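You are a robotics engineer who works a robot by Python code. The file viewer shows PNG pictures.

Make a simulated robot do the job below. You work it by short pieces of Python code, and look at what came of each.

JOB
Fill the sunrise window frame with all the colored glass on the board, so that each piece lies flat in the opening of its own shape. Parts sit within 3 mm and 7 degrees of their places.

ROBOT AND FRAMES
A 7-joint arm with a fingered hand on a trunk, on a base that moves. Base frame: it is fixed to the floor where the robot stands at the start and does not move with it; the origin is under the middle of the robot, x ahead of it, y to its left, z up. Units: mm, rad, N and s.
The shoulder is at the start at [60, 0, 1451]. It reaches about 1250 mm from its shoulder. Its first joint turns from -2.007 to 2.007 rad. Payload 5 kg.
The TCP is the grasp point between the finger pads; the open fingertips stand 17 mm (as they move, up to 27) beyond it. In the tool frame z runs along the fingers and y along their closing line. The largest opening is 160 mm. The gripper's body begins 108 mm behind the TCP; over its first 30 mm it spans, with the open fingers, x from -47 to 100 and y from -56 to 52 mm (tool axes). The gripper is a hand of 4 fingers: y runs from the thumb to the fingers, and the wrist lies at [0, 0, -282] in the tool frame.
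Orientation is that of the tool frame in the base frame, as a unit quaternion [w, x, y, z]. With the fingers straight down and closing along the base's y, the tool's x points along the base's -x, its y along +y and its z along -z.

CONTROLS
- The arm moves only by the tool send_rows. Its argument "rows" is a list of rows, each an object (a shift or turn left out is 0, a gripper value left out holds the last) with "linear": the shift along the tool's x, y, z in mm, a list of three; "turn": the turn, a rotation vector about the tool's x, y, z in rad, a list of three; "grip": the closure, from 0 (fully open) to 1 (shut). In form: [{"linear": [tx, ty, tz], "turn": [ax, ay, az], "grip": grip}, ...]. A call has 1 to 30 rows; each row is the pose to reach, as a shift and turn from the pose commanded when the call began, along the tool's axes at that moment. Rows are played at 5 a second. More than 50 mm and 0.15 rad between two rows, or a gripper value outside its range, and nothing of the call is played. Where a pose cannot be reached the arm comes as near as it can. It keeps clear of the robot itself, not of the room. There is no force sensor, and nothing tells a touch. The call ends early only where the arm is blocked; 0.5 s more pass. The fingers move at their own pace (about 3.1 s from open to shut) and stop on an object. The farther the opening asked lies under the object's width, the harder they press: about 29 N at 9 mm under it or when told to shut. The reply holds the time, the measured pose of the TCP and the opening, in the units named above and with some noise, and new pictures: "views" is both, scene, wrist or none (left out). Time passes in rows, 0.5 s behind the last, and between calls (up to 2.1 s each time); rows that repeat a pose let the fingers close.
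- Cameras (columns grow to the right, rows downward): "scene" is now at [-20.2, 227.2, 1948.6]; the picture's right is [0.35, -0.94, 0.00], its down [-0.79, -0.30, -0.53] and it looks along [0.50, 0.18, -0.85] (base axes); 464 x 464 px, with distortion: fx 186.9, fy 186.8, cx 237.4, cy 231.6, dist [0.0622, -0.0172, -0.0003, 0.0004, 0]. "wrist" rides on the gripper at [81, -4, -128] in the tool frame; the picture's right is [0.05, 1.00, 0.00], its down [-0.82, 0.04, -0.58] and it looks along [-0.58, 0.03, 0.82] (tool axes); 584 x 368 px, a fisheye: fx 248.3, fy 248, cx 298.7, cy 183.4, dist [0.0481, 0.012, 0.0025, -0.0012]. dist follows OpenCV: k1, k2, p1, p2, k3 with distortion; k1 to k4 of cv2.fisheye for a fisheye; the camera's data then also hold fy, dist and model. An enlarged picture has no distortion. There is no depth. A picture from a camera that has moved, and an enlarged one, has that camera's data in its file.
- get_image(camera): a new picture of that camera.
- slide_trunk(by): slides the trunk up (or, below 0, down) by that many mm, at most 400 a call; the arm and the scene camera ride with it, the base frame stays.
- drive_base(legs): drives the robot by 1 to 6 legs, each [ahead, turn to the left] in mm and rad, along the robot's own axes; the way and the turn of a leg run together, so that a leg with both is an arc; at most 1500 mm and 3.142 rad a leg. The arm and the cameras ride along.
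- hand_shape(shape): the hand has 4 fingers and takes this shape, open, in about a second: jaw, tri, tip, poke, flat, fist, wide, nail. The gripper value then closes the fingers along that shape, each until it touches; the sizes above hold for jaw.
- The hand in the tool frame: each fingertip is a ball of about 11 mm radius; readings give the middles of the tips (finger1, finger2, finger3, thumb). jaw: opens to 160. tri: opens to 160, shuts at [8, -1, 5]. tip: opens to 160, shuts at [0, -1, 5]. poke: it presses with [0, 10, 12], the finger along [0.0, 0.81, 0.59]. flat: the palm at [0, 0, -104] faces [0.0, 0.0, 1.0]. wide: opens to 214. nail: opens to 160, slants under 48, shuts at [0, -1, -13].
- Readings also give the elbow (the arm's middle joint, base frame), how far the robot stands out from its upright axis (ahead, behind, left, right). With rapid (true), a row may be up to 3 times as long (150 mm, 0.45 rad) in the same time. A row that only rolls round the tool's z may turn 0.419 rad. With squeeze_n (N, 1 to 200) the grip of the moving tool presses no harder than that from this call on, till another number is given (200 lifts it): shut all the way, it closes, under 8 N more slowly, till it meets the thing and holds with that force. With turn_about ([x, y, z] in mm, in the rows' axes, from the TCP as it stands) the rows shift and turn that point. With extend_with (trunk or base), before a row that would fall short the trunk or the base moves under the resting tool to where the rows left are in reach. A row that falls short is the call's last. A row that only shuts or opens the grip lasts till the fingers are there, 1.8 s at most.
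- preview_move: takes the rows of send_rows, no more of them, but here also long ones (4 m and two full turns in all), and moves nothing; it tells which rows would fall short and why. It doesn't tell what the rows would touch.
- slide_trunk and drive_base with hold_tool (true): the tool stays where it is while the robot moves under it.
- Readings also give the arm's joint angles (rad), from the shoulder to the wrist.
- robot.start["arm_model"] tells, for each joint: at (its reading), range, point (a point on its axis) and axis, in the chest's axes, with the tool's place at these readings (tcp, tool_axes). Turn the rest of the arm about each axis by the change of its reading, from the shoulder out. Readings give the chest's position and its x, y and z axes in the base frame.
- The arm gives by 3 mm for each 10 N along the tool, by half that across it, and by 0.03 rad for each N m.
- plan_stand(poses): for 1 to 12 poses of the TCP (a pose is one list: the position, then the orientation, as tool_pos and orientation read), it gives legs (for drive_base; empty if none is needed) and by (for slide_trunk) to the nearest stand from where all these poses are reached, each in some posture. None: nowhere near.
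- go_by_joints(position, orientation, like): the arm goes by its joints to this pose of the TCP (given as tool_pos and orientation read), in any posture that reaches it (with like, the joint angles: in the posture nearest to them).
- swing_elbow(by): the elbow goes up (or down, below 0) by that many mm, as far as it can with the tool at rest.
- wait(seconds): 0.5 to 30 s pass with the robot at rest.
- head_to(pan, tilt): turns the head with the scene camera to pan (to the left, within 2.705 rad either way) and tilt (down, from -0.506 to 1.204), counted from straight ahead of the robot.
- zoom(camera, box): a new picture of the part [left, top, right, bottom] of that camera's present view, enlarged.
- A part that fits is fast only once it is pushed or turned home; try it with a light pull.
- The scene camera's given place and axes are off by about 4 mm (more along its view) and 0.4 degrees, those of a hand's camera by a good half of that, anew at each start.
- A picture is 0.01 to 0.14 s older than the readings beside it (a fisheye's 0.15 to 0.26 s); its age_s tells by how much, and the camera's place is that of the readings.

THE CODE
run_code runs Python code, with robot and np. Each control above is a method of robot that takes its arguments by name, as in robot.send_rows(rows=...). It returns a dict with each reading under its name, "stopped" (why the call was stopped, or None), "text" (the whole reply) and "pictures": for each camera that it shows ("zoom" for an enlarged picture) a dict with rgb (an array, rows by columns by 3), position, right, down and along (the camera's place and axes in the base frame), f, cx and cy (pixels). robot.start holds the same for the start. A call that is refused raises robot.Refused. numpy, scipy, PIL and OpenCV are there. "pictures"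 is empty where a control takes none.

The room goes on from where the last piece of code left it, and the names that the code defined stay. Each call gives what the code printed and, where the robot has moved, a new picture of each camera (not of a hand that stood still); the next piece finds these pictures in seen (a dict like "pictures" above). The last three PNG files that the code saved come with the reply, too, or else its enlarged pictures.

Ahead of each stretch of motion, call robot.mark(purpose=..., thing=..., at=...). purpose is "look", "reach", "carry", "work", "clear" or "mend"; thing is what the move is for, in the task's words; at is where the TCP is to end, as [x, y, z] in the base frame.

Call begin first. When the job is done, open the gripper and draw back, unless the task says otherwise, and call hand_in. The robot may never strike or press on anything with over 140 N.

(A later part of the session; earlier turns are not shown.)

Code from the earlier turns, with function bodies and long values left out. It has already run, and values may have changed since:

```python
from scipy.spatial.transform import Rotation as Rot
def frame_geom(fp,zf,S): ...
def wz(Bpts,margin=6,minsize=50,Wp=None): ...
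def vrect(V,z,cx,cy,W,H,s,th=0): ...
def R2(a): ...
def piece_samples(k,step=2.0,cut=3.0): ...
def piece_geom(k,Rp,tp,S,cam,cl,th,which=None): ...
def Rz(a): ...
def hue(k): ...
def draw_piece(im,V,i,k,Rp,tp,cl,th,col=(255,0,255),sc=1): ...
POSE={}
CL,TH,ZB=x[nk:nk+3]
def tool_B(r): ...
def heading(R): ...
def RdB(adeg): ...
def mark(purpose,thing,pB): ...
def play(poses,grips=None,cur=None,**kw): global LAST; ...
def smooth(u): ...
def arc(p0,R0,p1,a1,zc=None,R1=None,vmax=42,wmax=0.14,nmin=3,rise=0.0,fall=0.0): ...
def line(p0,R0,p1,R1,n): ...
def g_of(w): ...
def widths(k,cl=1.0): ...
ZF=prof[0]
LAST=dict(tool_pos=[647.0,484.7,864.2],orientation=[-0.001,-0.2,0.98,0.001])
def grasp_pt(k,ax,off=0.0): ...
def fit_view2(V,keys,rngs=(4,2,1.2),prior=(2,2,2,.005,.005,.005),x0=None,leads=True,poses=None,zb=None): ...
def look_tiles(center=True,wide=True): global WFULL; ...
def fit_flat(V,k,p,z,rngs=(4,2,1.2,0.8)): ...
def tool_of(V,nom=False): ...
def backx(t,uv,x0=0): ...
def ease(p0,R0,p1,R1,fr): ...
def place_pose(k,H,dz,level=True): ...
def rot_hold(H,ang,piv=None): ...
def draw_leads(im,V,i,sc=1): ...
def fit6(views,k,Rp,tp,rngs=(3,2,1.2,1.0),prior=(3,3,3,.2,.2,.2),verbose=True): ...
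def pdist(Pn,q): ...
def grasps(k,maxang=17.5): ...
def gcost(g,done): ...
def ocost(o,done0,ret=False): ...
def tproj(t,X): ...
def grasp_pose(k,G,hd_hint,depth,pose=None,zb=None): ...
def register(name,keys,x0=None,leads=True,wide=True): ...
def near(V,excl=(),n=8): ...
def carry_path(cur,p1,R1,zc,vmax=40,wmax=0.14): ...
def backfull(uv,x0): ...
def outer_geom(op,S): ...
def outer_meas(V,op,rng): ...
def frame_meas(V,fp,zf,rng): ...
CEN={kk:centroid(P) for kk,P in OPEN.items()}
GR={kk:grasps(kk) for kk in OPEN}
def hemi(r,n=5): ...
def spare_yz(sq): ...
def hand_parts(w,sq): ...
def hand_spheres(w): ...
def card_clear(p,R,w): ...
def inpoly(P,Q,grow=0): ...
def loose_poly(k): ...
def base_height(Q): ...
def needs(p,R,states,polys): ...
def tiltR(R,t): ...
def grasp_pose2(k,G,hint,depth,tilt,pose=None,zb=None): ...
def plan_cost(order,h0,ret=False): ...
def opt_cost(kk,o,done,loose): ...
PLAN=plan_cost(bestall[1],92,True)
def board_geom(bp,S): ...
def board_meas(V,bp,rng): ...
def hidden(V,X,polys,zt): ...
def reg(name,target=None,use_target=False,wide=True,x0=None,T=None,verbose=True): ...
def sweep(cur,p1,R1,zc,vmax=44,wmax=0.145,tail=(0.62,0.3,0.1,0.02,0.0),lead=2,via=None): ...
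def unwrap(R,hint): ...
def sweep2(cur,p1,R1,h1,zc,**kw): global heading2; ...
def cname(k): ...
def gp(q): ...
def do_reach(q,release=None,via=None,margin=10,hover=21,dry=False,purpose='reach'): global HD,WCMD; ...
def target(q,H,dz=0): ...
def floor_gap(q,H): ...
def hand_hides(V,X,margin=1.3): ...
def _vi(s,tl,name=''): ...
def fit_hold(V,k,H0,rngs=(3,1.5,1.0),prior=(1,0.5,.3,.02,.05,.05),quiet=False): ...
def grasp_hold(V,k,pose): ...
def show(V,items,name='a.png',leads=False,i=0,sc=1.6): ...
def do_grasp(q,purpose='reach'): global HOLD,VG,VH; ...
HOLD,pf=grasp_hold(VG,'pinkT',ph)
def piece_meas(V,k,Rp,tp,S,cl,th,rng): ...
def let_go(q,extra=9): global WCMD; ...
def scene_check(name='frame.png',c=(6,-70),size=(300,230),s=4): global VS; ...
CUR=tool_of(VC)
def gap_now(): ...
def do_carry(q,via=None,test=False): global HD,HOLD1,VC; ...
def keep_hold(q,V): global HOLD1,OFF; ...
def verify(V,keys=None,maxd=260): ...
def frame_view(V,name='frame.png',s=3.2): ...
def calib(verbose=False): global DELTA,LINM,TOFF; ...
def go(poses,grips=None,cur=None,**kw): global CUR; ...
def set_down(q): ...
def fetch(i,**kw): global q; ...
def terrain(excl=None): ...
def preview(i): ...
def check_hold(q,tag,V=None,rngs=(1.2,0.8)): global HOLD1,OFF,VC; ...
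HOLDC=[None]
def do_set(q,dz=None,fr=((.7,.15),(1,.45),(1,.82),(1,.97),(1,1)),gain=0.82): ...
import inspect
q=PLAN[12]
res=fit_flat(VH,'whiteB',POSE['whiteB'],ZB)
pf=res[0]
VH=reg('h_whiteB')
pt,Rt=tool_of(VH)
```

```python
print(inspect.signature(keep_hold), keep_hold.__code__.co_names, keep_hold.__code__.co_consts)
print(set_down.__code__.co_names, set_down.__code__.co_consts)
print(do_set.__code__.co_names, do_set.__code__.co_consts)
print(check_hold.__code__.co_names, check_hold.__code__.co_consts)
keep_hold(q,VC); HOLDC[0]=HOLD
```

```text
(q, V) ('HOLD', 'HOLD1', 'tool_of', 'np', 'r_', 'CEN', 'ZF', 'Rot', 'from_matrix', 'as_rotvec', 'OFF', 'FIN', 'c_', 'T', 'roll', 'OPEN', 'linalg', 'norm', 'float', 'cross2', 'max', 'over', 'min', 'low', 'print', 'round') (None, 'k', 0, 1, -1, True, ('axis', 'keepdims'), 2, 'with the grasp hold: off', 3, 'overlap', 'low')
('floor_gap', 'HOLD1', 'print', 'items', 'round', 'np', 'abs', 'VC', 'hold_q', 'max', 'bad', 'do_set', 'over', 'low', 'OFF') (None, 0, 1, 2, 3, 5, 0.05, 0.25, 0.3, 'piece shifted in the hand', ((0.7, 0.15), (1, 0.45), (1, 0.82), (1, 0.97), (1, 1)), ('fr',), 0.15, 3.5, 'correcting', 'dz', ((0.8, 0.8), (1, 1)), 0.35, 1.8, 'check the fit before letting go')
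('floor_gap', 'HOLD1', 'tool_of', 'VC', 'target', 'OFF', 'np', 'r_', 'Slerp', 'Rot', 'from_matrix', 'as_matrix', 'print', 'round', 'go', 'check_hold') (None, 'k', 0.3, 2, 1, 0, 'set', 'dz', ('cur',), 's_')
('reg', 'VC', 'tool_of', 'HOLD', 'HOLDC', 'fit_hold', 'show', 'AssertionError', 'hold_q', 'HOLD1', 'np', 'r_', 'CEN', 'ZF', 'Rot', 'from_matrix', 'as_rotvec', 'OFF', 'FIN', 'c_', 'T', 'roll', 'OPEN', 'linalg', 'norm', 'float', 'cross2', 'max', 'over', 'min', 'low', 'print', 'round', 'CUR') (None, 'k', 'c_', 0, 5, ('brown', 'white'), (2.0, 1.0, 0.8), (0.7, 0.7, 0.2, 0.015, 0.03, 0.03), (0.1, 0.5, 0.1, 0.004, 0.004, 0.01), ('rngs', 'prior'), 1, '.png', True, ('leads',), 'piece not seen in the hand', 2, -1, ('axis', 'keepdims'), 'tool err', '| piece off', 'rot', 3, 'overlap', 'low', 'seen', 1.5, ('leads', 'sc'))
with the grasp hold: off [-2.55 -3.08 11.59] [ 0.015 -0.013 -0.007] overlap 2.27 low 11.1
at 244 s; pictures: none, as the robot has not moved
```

```python
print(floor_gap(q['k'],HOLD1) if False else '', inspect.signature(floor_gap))
do_set(q)
keep_hold(q,VC)
pt,Rt=tool_of(VC)
show(VC,[(q['k'],Rt@HOLD[0],pt+Rt@HOLD[1])],'s2.png',leads=True,sc=1.5)
```

```text
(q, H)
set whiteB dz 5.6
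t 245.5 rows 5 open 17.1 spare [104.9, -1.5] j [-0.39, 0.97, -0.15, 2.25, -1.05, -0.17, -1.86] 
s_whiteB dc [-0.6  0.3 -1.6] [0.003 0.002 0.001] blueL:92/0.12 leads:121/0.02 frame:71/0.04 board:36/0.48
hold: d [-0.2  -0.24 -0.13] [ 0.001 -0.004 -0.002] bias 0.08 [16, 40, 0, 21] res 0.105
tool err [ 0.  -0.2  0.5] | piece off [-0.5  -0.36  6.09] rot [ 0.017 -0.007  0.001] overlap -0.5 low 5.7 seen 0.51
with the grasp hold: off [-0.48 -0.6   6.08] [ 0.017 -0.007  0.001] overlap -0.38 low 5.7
at 246 s; pictures: scene, wrist, s_.png, s2.png
```

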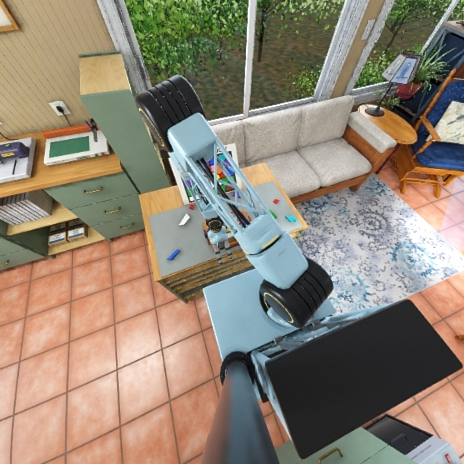

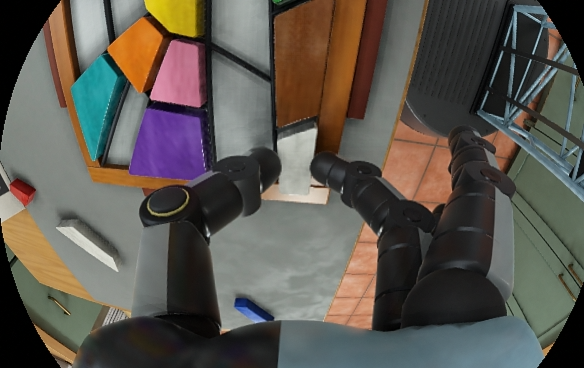

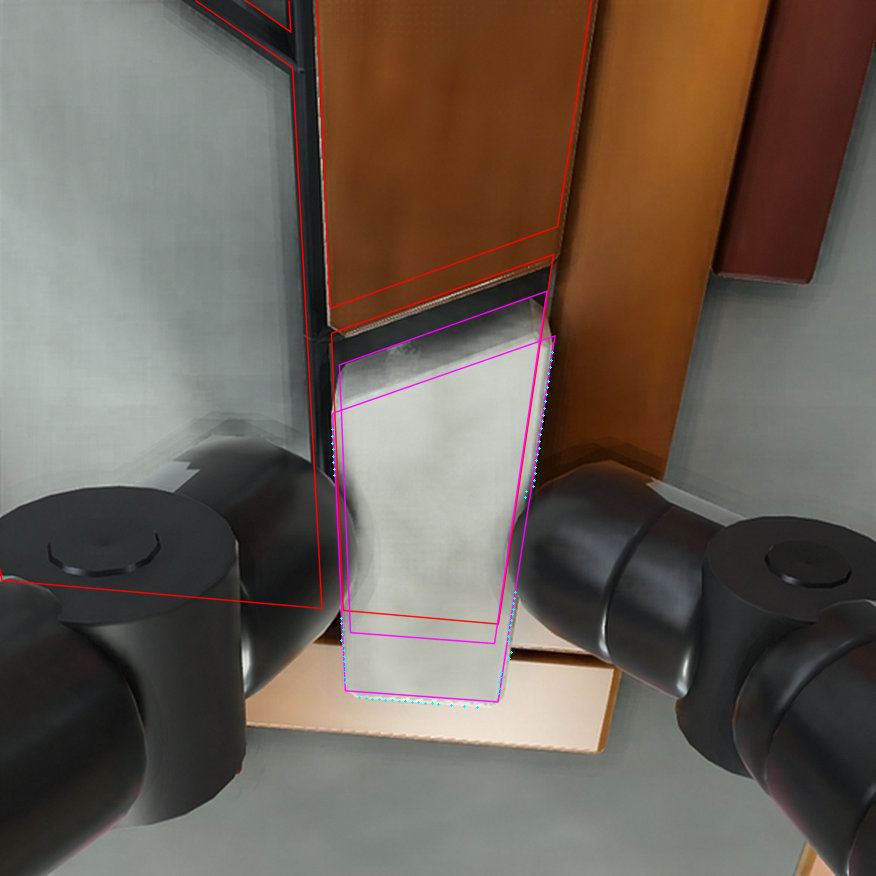

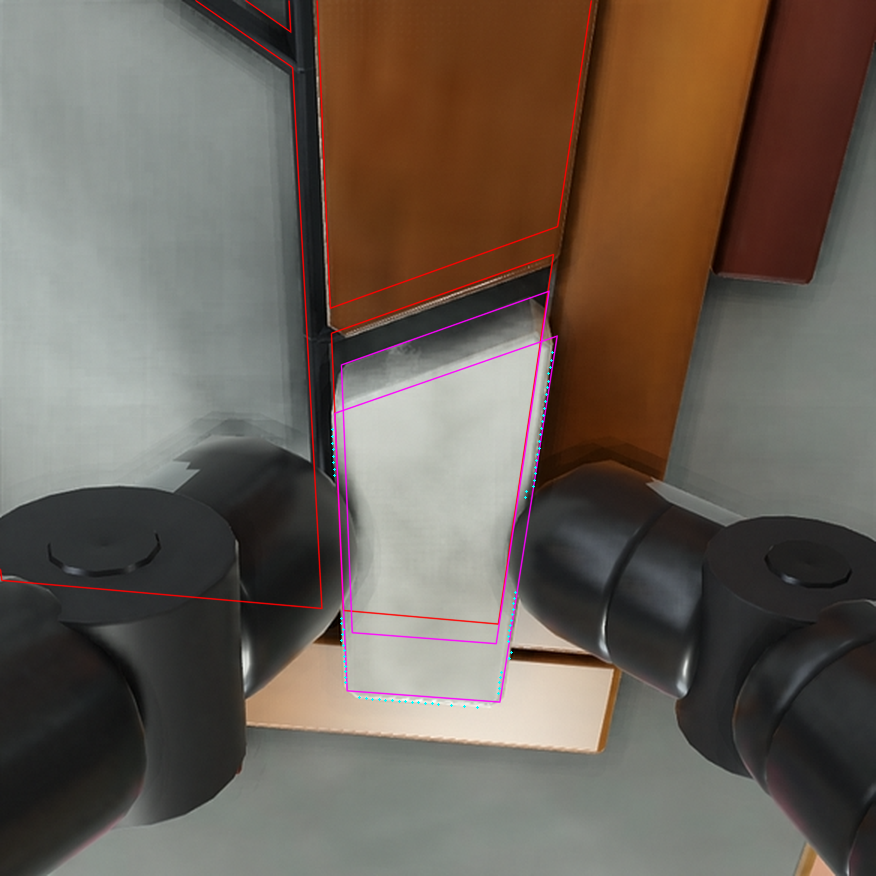

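```python
let_go(q); preview(13)
do_reach(PLAN[13],dry=True)
print(POSE['purpleT'], GR['purpleT'])
```

```text
t 247.0 rows 1 open 26.9 spare [104.9, -1.5] j [-0.39, 0.97, -0.15, 2.25, -1.04, -0.17, -1.86] 
purpleT pick open {'base': 0.4} squeezed {'base': 0.3} card 7
reach purpleT rows 17 hd 232 w 43.3 card 6.9 {'base': 0.4}
[151.01704454 177.32212316   2.44829125] [{'k': 'purpleT', 'edges': ('r2o', 'r3o'), 'ax': 13.418568681204107, 'al': np.float64(16.450246146629453), 'off': np.float64(0.0), 'C': [array([-22.57511098,  -5.50265807]), array([26.63564871,  6.23785349])], 'N': [array([-0.86716794, -0.49801583]), array([ 0.99860045, -0.05288807])], 'm': np.float64(9.063670861510612), 'w': np.float64(50.59188156767428), 'blk': {'blueT', 'tealL'}}, {'k': 'purpleT', 'edges': ('g2', 'FT'), 'ax': 91.729026161469, 'al': np.float64(1.7510955099607663), 'off': np.float64(0.0), 'C': [array([  0.64169065, -17.96251652]), array([-0.36236634, 15.29942307])], 'N': [array([ 0.06070224, -0.99815592]), array([3.85182785e-04, 9.99999926e-01])], 'm': np.float64(15.547741975436416), 'w': np.float64(33.27709055343739), 'blk': {'redT'}}]
at 247 s; pictures: scene, wrist
```

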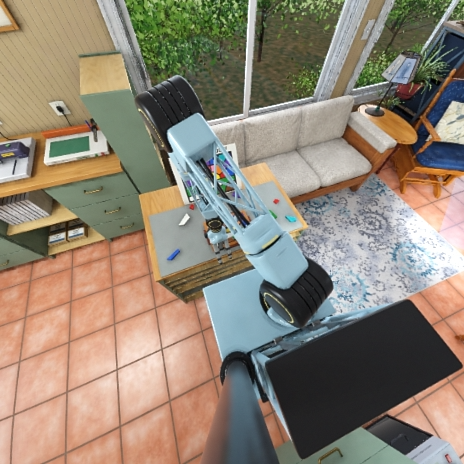

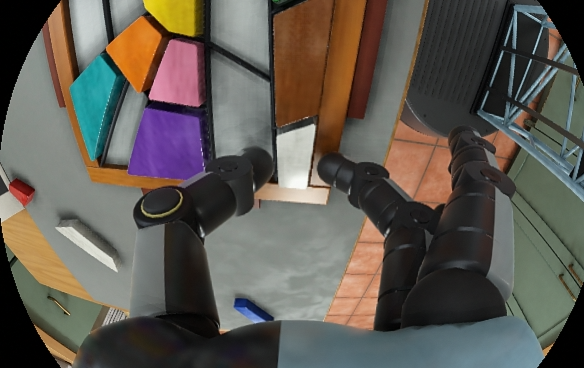

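```python
q=PLAN[13]
do_reach(q,margin=9)
VH=reg('h_purpleT')
pt,Rt=tool_of(VH); print(pt-CUR[0], fit_flat(VH,'purpleT',POSE['purpleT'],ZB), POSE['purpleT'])
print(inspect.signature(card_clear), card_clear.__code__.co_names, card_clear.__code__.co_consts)
z=robot.zoom(camera='scene',box=[205,170,275,240])
```

```text
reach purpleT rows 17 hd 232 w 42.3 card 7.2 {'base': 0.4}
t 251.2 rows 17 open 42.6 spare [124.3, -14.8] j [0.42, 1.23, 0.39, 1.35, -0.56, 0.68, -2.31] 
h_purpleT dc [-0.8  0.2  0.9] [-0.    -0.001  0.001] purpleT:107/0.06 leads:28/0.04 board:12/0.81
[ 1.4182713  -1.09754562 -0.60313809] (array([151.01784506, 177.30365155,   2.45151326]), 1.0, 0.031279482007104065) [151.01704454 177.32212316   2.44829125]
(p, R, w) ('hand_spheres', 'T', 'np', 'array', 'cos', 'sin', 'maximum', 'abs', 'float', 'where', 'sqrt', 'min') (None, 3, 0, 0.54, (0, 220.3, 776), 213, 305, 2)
at 251 s; pictures: scene, wrist, 920_zoom.png, 921_zoom.png, 922_zoom.png
```

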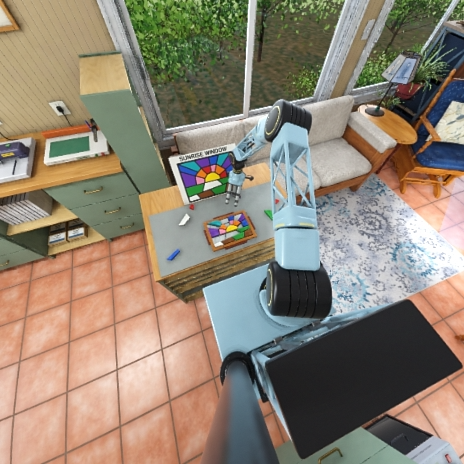

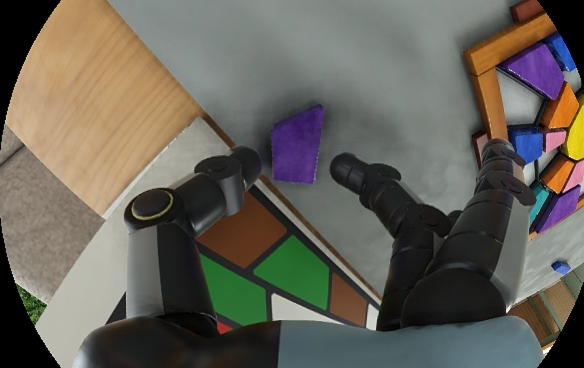

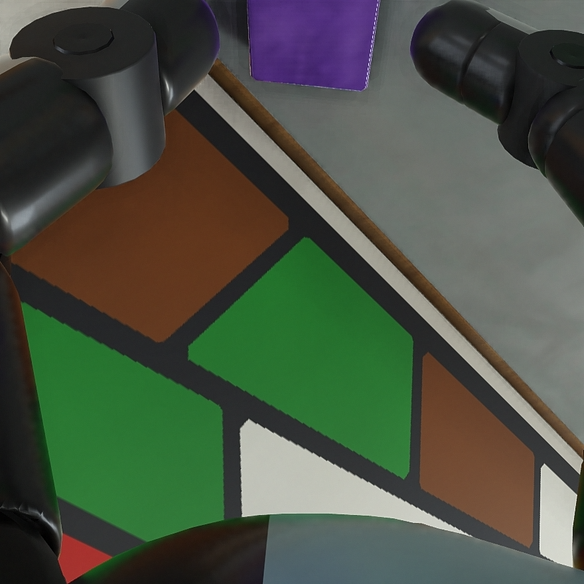

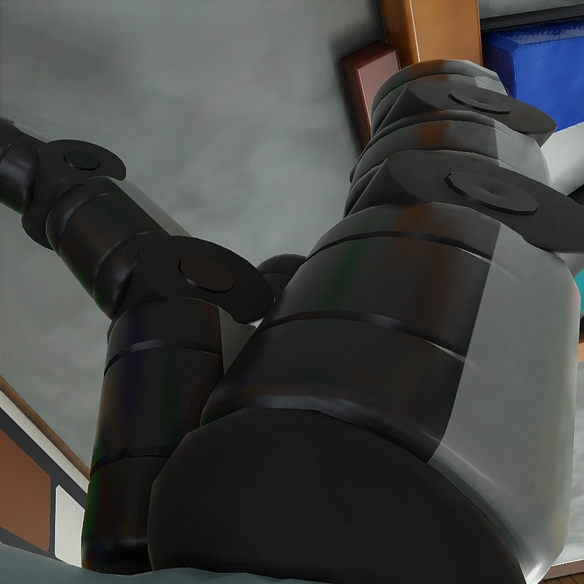

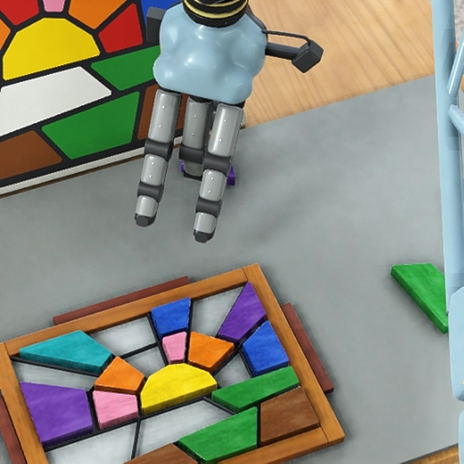

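```python
do_grasp(q); do_carry(q); verify(VC); frame_view(VC)
```

```text
h_purpleT dc [-0.1  0.1 -0. ] [-0.001  0.003  0.   ] leads:27/0.02 board:12/0.06
piece moved [ 0.5 -0.4] 0.1 seen 1.0 res 0.08
hover err [ 1.7 -1.2 -1.4]
t 254.0 rows 6 open 30.5 spare [108.2, -2.4] j [0.41, 1.26, 0.39, 1.33, -0.57, 0.66, -2.31] 
g_purpleT dc [-0.5 -0.5 -0.5] [-0.001  0.    -0.001] leads:6/0.01 board:11/0.02
hold: d [-0.32  1.84 -0.  ] [ 0.001 -0.    -0.003] bias -0.04 [24, 13, 18, 29] res 0.034
grasp err [-1.9  0.5 -0.6] depth 10.0 gap 28.3 of 33.3 piece moved [-1.4 -1.2] 0.2 seen 0.79 res 0.03
carry purpleT rows 27 card 12.0 {'base': 6.5}
t 259.5 rows 27 open 30.4 spare [100.3, 1.5] j [-0.1, 1.0, -0.09, 1.92, 0.38, 0.25, -0.36] 
c_purpleT dc [ 1.3 -0.4  0.2] [ 0.002  0.001 -0.001] leads:161/0.02 frame:130/0.08 board:21/0.99
hold: d [ 0.17  0.14 -0.02] [ 0.011 -0.023  0.003] bias -0.0 [24, 13, 18, 30] res 0.05
tool err [1.4 0.6 1.7] | piece off [ 1.5   0.4  13.27] rot [-0.03  -0.022  0.003] overlap 0.51 low 12.1 seen 0.79
seated: orangeR(0.9,0.1,-0.4|0.08,71) pinkL(1.1,-1.1,-0.1|0.04,58) brownL(-0.5,0.4,0.8|0.08,29) greenB(1.7,-0.6,-0.5|0.01,36) orangeL(0.9,-0.2,-0.7|0.12,94) blueT(1.3,-0.5,0.4|0.08,107) purpleR(1.5,0.7,0.2|0.04,52) sun(-0.0,0.1,0.1|0.01,29) tealL(0.1,0.8,0.1|0.05,75) blueR(1.1,0.0,1.0|0.03,32) purpleL(-0.9,-0.2,0.1|0.20,87) whiteB(-0.0,-1.1,-0.1|0.00,46)
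at 260 s; pictures: scene, wrist, grasp.png, c_.png, frame.png
```

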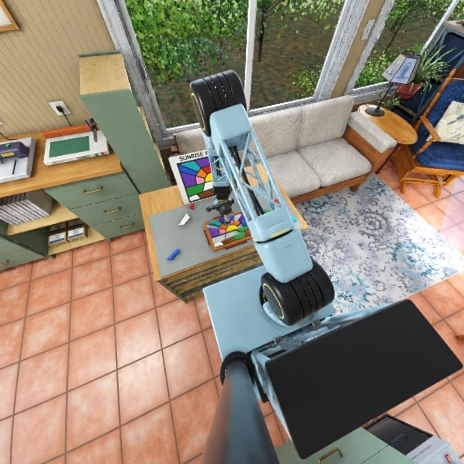

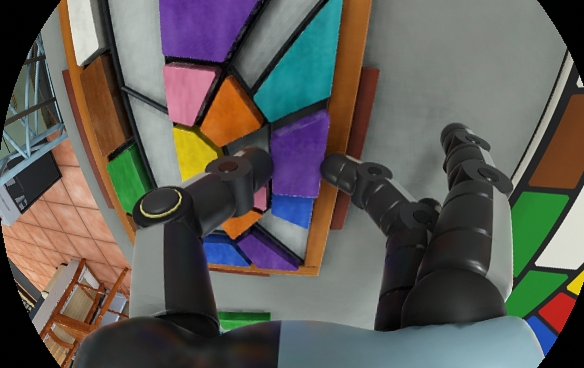

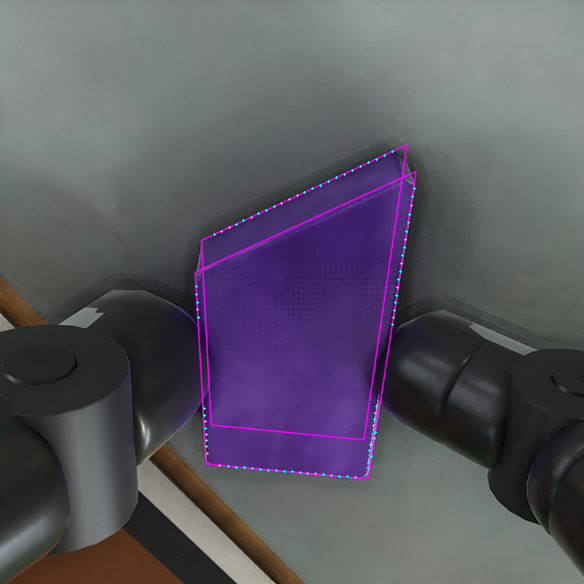

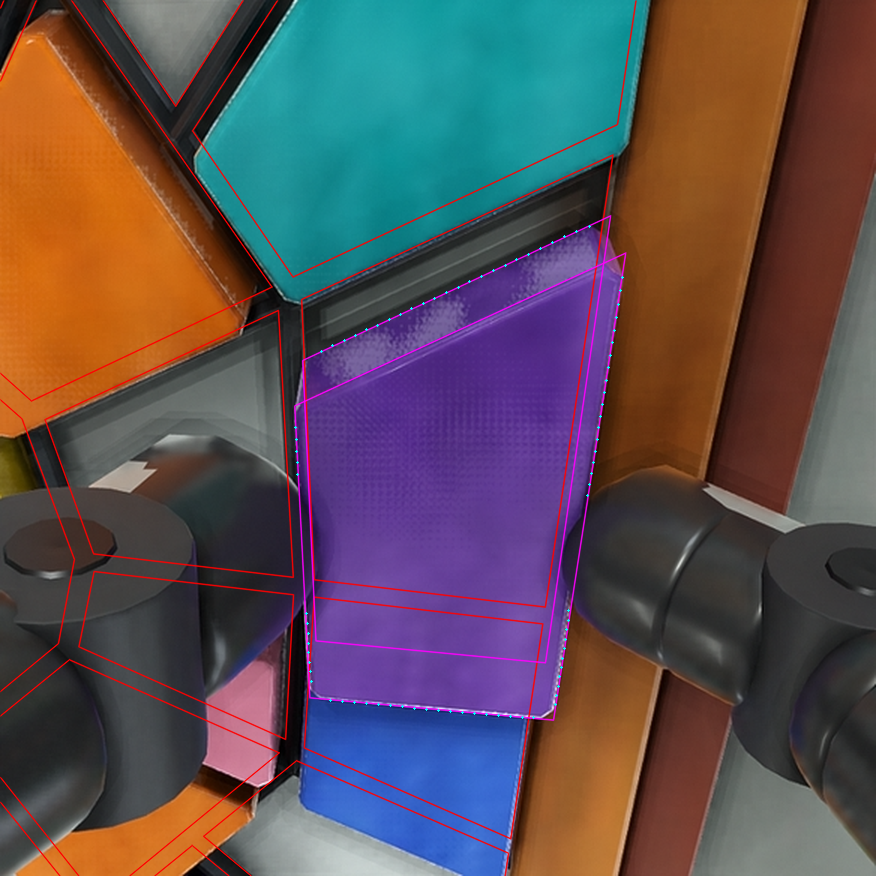

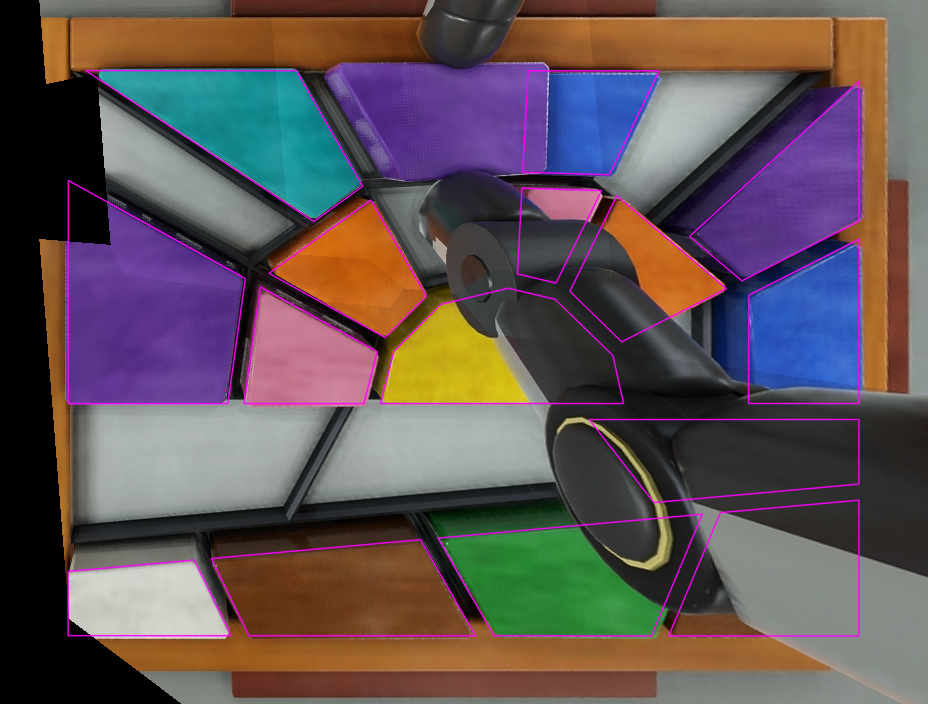

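```python
set_down(q); let_go(q); preview(14)
for i in range(14,20):
    qq=PLAN[i]; print(qq['k'], [(g['edges'],round(g['ax']),round(g['al']),round(g['w']),g['blk']) for g in GR[qq['k']]], qq['gi'])
```

```text
{'base': 6.6}
set purpleT dz 6.9
t 260.6 rows 5 open 30.4 spare [100.3, 1.5] j [-0.09, 1.01, -0.07, 1.92, 0.38, 0.22, -0.37] 
s_purpleT dc [1.  0.8 0.4] [ 0.002 -0.001  0.   ] leads:154/0.03 frame:133/0.08 board:21/1.05
hold: d [-0.06 -0.01 -0.04] [ 0.001 -0.002  0.   ] bias 0.02 [24, 13, 16, 30] res 0.059
tool err [-0.8  0.4  0.9] | piece off [-0.55  0.54  7.79] rot [-0.017 -0.018  0.004] overlap -0.35 low 6.9 seen 0.78
t 261.9 rows 1 open 37.8 spare [124.7, -14.3] j [-0.09, 1.01, -0.07, 1.92, 0.38, 0.22, -0.37] 
tealR pick open {'base': 0.4} squeezed {'base': 0.3} card 313
tealR [(('r4o', 'd2'), 143, 11, 33, {'blueT', 'purpleR'})] 0
redR [(('r5i', 'H'), 103, 13, 24, {'greenR', 'orangeR'}), (('s5', 'g5'), 6, 6, 31, {'blueR', 'sun'})] 0
blueL [(('r1o', 'd1'), 59, 2, 20, {'tealL', 'purpleL'})] 0
greenL [(('SL', 'H'), 93, 3, 39, {'brownL', 'purpleL', 'whiteB'})] 0
redT [(('r2i', 'r3i'), 14, 17, 29, {'orangeL', 'pinkT'}), (('s2', 'g2'), 98, 5, 29, {'purpleT', 'sun'})] 1
whiteM [(('SL', 'H'), 93, 3, 31, {'brownL', 'greenB', 'sun'})] 0
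at 262 s; pictures: scene, wrist, s_.png
```

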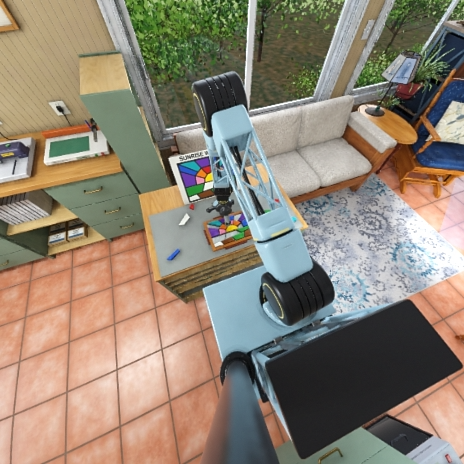

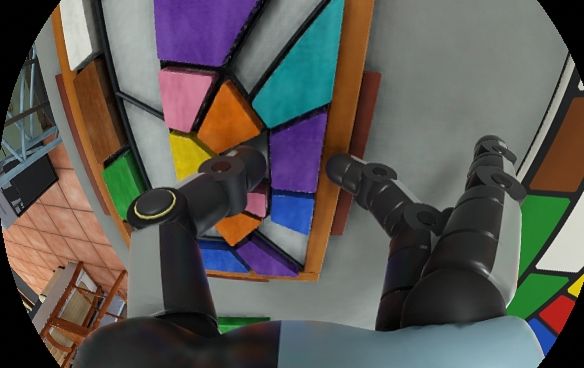

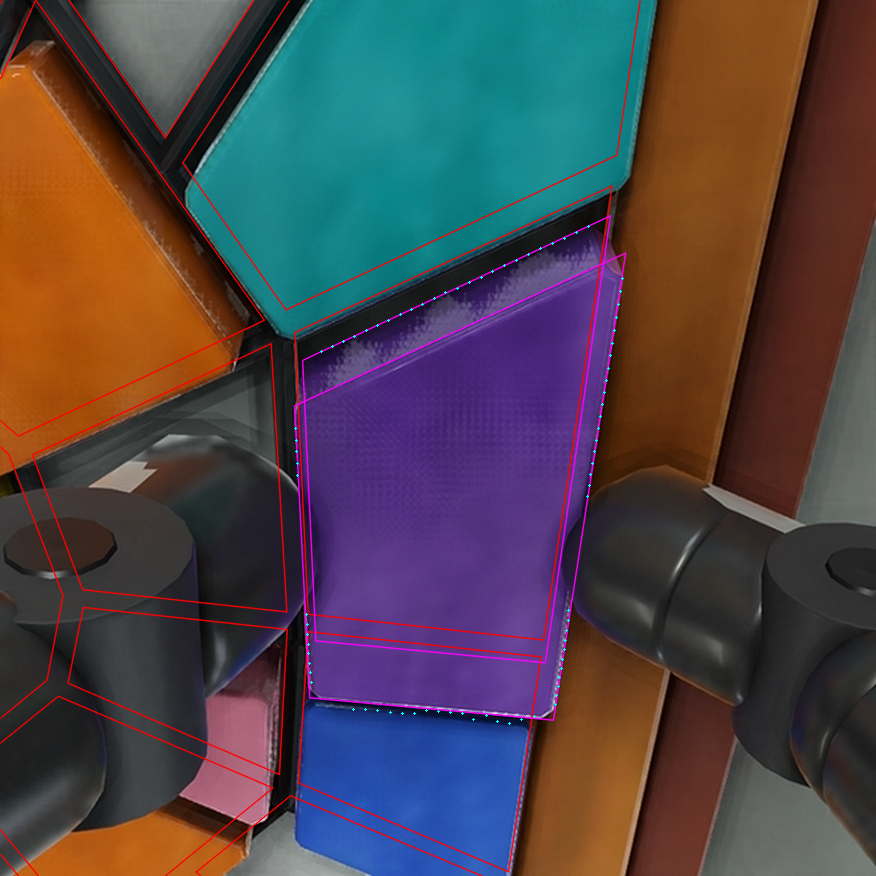

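```python
PLAN[14]['depth']=9.2
fetch(14)
```

```text
===== tealR sq 5
reach tealR rows 18 hd 67 w 43.0 card 95.2 {'base': 0.2}
t 266.4 rows 18 open 42.9 spare [123.2, -12.8] j [0.67, 1.01, -0.07, 1.9, 0.32, 0.24, -0.64] 
h_tealR dc [ 1.9 -0.4  0.5] [ 0.001  0.001 -0.002] redT:115/0.09 greenL:45/0.02 board:40/0.14
piece moved [-0.4 -0.1] -0.3 seen 0.99 res 0.06
hover err [-0.3 -1.9 -0. ]
t 269.6 rows 6 open 30.1 spare [106.4, -1.1] j [0.68, 1.05, -0.05, 1.88, 0.32, 0.22, -0.64] 
g_tealR dc [ 4.5 -4.1  0.6] [0.014 0.017 0.009] redT:78/0.03 greenL:36/0.08 board:26/0.23
hold: d [-1.09 -1.17  0.  ] [ 0.     0.001 -0.003] bias -0.15 [12, 11, 40, 32] res 0.064
grasp err [ 0.9 -2.1 -2. ] depth 11.2 gap 29.1 of 33.0 piece moved [ 0.5 -1.5] 0.2 seen 0.83 res 0.06
carry tealR rows 22 card 189.5 {'base': 8.2, 'blueT': 15.4, 'purpleR': 14.8}
t 274.5 rows 22 open 30.1 spare [101.0, 2.3] j [-0.29, 1.09, -0.48, 1.9, 1.13, 0.48, 1.15] 
c_tealR dc [-0.5 -0.1  0.1] [ 0.002 -0.001 -0.   ] greenL:37/0.01 leads:94/0.04 frame:98/0.05
hold: d [-0.12  1.58 -0.01] [ 0.028  0.014 -0.012] bias -0.03 [12, 11, 40, 32] res 0.087
tool err [-0.2  6.9 -4.3] | piece off [ 1.18  6.01 15.11] rot [0.017 0.028 0.005] overlap 5.23 low 14.3 seen 0.83
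seated: orangeR(-0.6,-0.8,0.6|0.15,98) greenR(-0.7,-2.0,-0.6|0.05,46) pinkT(-0.2,-1.2,-1.2|0.06,38) pinkL(-1.3,-1.5,0.5|0.06,83) greenB(0.2,-1.2,-0.6|0.13,77) orangeL(-1.0,-0.4,0.8|0.11,91) blueT(-0.0,-1.1,-0.2|0.04,27) purpleR(0.3,-0.3,0.4|0.05,39) sun(-1.1,-0.5,-0.0|0.02,58) blueR(-0.5,-1.5,1.8|0.05,20) purpleL(0.0,-0.6,0.5|0.03,20)
at 275 s; pictures: scene, wrist, grasp.png, c_.png, frame.png
```

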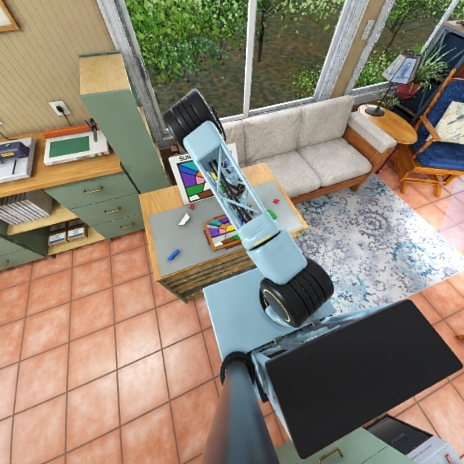

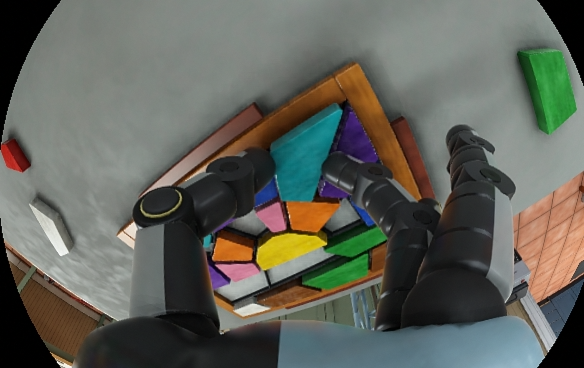

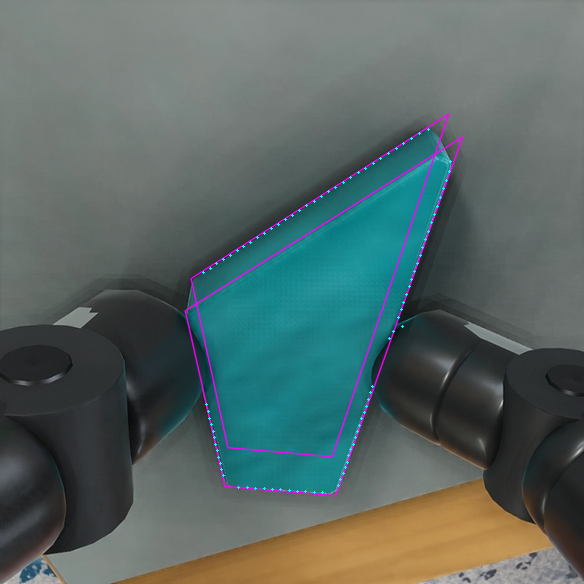

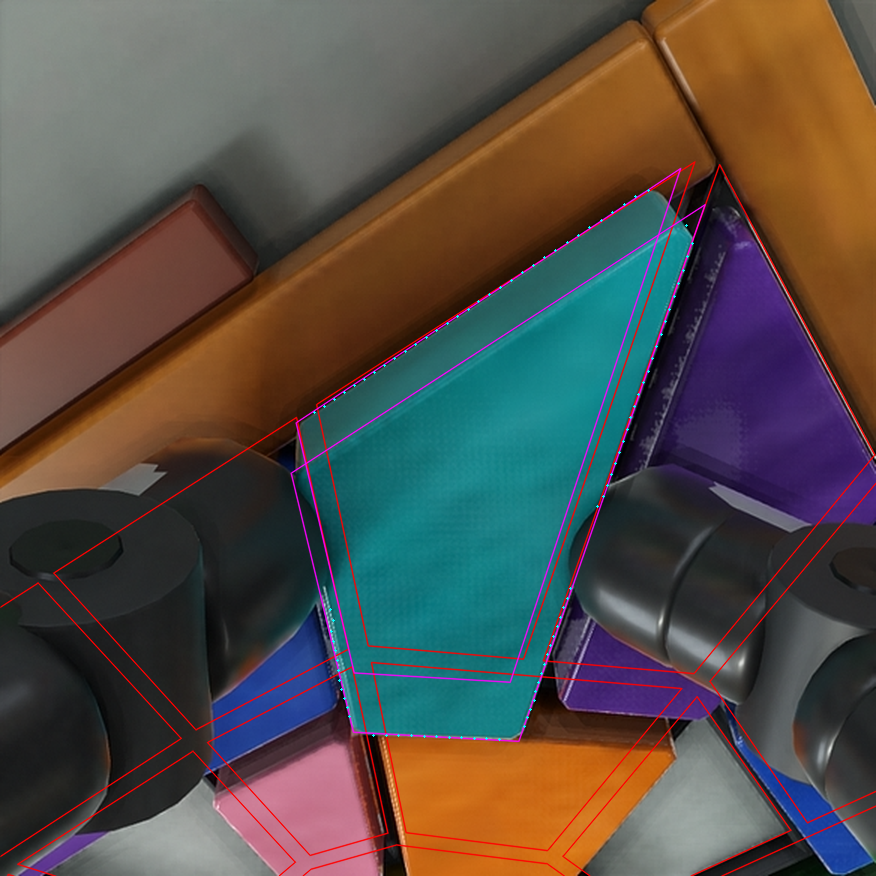

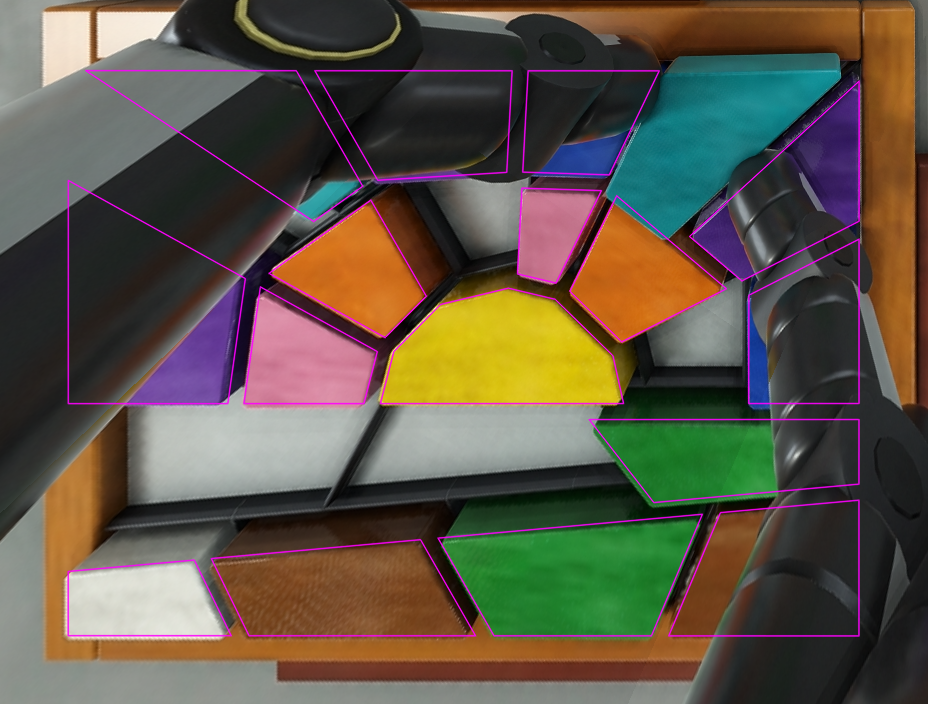

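```python
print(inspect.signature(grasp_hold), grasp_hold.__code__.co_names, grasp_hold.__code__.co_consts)
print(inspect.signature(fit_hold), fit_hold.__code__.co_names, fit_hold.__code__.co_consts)
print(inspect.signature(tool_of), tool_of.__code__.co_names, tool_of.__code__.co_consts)
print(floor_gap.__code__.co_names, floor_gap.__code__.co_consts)
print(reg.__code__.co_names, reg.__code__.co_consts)
print(VH.name,VG.name)
print('H',VH.p-VH.p0, Rot.from_matrix(VH.R@VH.R0.T).as_rotvec(), Rot.from_matrix(VH.R0.T@VH.R).as_rotvec())
print('G',VG.p-VG.p0, Rot.from_matrix(VG.R@VG.R0.T).as_rotvec(), Rot.from_matrix(VG.R0.T@VG.R).as_rotvec())
print('C',VC.p-VC.p0, Rot.from_matrix(VC.R@VC.R0.T).as_rotvec(), Rot.from_matrix(VC.R0.T@VC.R).as_rotvec())
print(HOLD[1],HOLD1[1], Rot.from_matrix(HOLD1[0]@HOLD[0].T).as_rotvec())
print(floor_gap(q,HOLD1), tool_of(VC)[0], CUR[0])
```

```text
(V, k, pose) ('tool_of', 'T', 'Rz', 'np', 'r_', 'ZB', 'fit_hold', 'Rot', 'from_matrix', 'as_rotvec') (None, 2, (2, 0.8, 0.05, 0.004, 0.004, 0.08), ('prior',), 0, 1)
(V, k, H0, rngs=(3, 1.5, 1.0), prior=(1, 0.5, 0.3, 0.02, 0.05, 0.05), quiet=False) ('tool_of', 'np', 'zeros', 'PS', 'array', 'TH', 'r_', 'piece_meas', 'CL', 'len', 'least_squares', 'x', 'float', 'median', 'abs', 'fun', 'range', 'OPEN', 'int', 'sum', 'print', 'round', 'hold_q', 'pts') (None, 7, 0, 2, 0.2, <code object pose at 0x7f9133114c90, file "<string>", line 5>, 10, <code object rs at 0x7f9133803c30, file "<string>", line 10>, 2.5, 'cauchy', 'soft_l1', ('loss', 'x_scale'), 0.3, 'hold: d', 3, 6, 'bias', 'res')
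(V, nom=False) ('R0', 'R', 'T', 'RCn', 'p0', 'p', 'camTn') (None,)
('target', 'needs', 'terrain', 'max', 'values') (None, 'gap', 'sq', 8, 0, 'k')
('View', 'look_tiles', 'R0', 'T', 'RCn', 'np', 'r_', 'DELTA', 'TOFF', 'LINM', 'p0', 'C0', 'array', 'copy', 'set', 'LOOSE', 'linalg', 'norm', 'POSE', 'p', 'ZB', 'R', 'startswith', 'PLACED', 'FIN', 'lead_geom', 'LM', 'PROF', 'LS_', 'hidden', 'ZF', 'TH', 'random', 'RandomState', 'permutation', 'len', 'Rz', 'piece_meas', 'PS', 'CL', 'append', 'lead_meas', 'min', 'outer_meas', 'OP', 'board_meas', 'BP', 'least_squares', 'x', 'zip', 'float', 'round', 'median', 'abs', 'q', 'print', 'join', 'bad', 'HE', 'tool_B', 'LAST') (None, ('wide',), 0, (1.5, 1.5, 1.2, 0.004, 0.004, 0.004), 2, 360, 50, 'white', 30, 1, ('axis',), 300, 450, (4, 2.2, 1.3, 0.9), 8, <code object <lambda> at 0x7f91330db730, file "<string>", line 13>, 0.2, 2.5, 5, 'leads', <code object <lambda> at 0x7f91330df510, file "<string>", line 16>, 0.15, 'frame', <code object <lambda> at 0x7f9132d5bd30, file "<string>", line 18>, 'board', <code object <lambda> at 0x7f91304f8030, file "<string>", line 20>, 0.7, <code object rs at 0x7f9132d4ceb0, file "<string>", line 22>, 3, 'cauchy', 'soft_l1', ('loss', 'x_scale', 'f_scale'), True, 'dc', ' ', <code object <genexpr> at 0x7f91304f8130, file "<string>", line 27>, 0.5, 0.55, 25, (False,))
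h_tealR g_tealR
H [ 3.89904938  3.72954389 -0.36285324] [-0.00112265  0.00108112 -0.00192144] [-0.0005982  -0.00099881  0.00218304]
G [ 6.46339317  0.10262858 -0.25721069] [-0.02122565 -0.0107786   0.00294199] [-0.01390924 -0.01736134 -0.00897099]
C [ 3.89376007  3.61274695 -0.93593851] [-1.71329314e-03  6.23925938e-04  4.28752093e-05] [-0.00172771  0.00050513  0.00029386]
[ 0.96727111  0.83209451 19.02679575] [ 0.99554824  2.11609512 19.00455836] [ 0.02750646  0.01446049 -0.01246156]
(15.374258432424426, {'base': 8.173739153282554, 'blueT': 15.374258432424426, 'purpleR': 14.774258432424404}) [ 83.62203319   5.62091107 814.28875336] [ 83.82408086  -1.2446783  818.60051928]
at 275 s; pictures: none, as the robot has not moved
```

```python
import copy
VGb=copy.copy(VG)
VGb.R=VG.R0@(VH.R0.T@VH.R); VGb.p=VG.p0+(VH.p-VH.p0)
pfb,frb,eb=fit_flat(VGb,'tealR',POSE['tealR'],ZB); print(pfb,frb,eb)
out=grasp_hold(VGb,'tealR',pfb); print(type(out),len(out))
print(out)
print(tool_of(VGb)[0], tool_of(VG)[0])
```

```text
[ 409.52858123 -141.02495901    1.801812  ] 0.8245614035087719 0.09533566750396005
hold: d [-0.07 -0.01 -0.  ] [ 0.001 -0.    -0.001] bias 0.09 [12, 11, 39, 33] res 0.042
<class 'tuple'> 2
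((array([[ 0.5934692 ,  0.8048483 ,  0.00367641],
       [ 0.80468828, -0.59343227,  0.01774602],
       [ 0.01646456, -0.00757336, -0.99983577]]), array([ 0.08555383,  0.78593288, 20.39347264])), array([ 409.58507018, -141.07697437,    1.80279899]))
[ 409.28771132 -142.17430839  796.64088805] [ 410.01719373 -143.2375424   795.18309656]
at 275 s; pictures: none, as the robot has not moved
```

```python
HOLD=out[0]; HOLDC[0]=HOLD
check_hold(q,'c_',V=VC)
print(HOLD1[1], floor_gap(q,HOLD1), OFF)
```

```text
hold: d [ 0.18  1.72 -0.03] [ 0.033 -0.007 -0.007] bias 0.15 [13, 11, 38, 32] res 0.093
tool err [-0.2  6.9 -4.3] | piece off [ 0.75  5.33 13.76] rot [0.015 0.03  0.005] overlap 4.55 low 12.9 seen 0.82
[ 0.18834575  2.14810749 20.34995062] (14.028866164939814, {'base': 6.8283468857979415, 'blueT': 14.028866164939814, 'purpleR': 13.428866164939791}) (array([ 0.75418607,  5.32920972, 13.75962782]), array([0.01528017, 0.02952122, 0.00532762]))
at 275 s; pictures: c_.png
```

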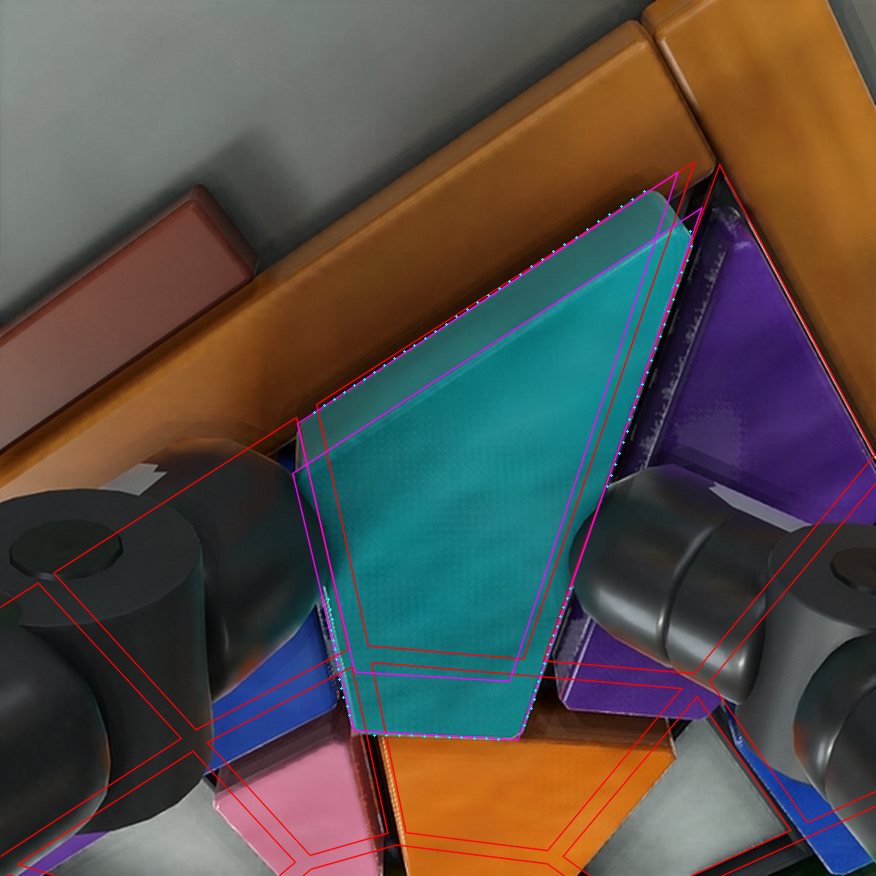

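```python
HOLD=HOLD1; HOLDC[0]=HOLD
mark('carry','teal glass piece',np.r_[CEN['tealR'],ZF+34])
do_set(q,dz=14.4,fr=((0.1,2.5),(0.55,3.2),(0.95,2.6),(1,1.4),(1,1)),gain=0.93)
print(floor_gap(q,HOLD1))
```

```text
set tealR dz 14.4
t 275.8 rows 5 open 30.8 spare [101.0, 2.3] j [-0.27, 1.08, -0.46, 1.91, 1.15, 0.46, 1.13] 
s_tealR dc [-0.4 -1.6 -0.7] [ 0.003 -0.002 -0.003] greenL:19/0.01 leads:93/0.05 frame:99/0.15
hold: d [ 0.04 -0.83  0.02] [ 0.    -0.     0.007] bias 0.06 [14, 11, 37, 33] res 0.039
tool err [0.3 1.2 0.1] | piece off [-0.25  2.11 14.46] rot [ 0.024  0.042 -0.005] overlap 1.16 low 13.2 seen 0.83
(14.028866164939814, {'base': 6.8283468857979415, 'blueT': 14.028866164939814, 'purpleR': 13.428866164939791})
at 276 s; pictures: scene, wrist, s_.png
```

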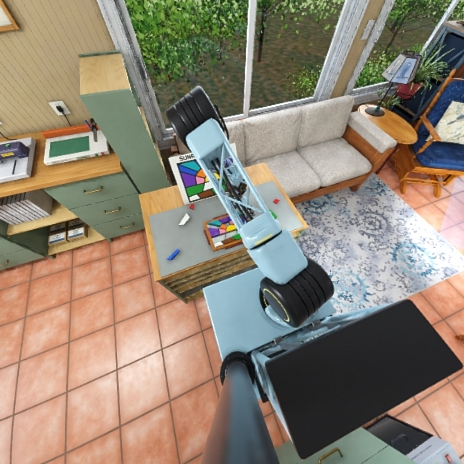

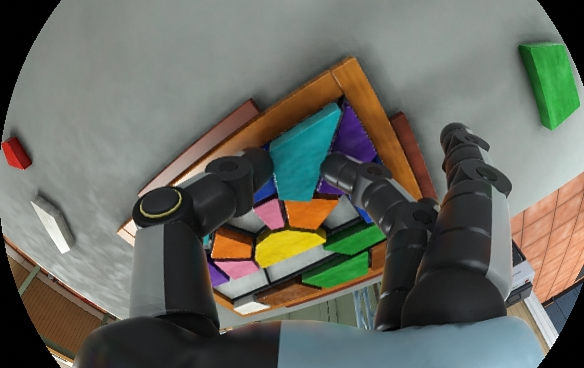

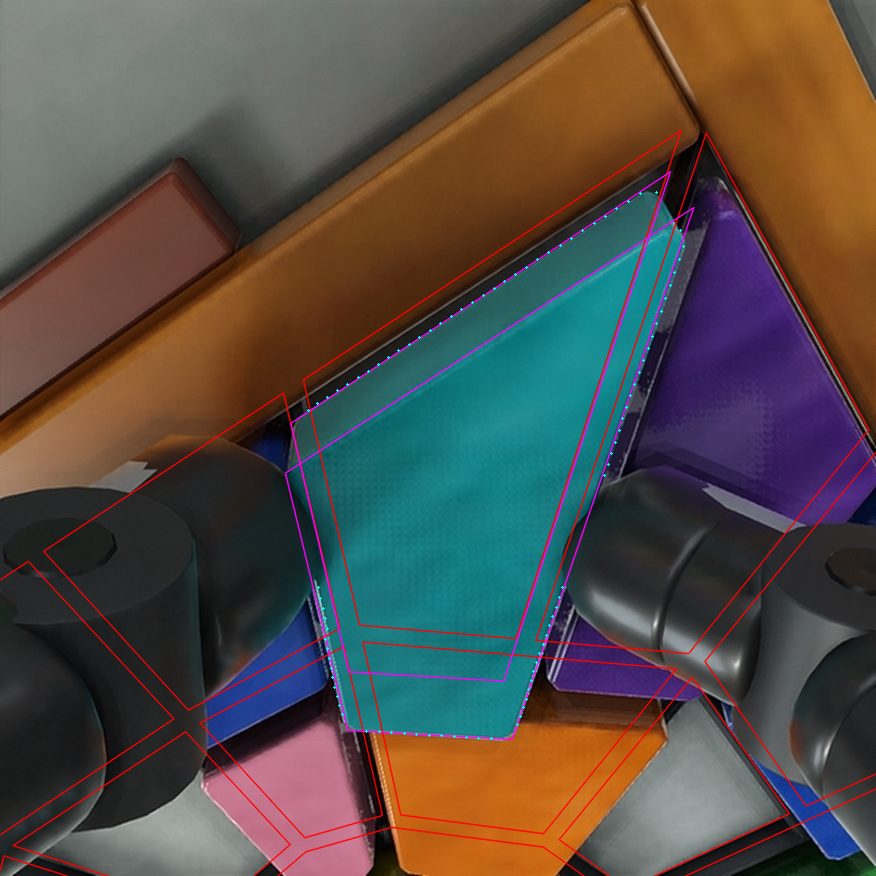

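```python
pt,Rt=tool_of(VC); print(Rot.from_matrix(Rt@CUR[1].T).as_rotvec())
HOLD=out[0]; HOLDC[0]=HOLD
check_hold(q,'s_',V=VC)
print(floor_gap(q,HOLD1))
```

```text
[ 0.00262014 -0.00489249 -0.00510462]
hold: d [0.07 0.73 0.03] [ 0.001  0.001 -0.006] bias 0.16 [13, 11, 38, 33] res 0.072
tool err [0.3 1.2 0.1] | piece off [-0.15  1.91 14.42] rot [ 0.01   0.012 -0.012] overlap 1.05 low 14.1 seen 0.83
(13.985344148781792, {'base': 6.78482486963992, 'blueT': 13.985344148781792, 'purpleR': 13.385344148781769})
at 276 s; pictures: s_.png
```

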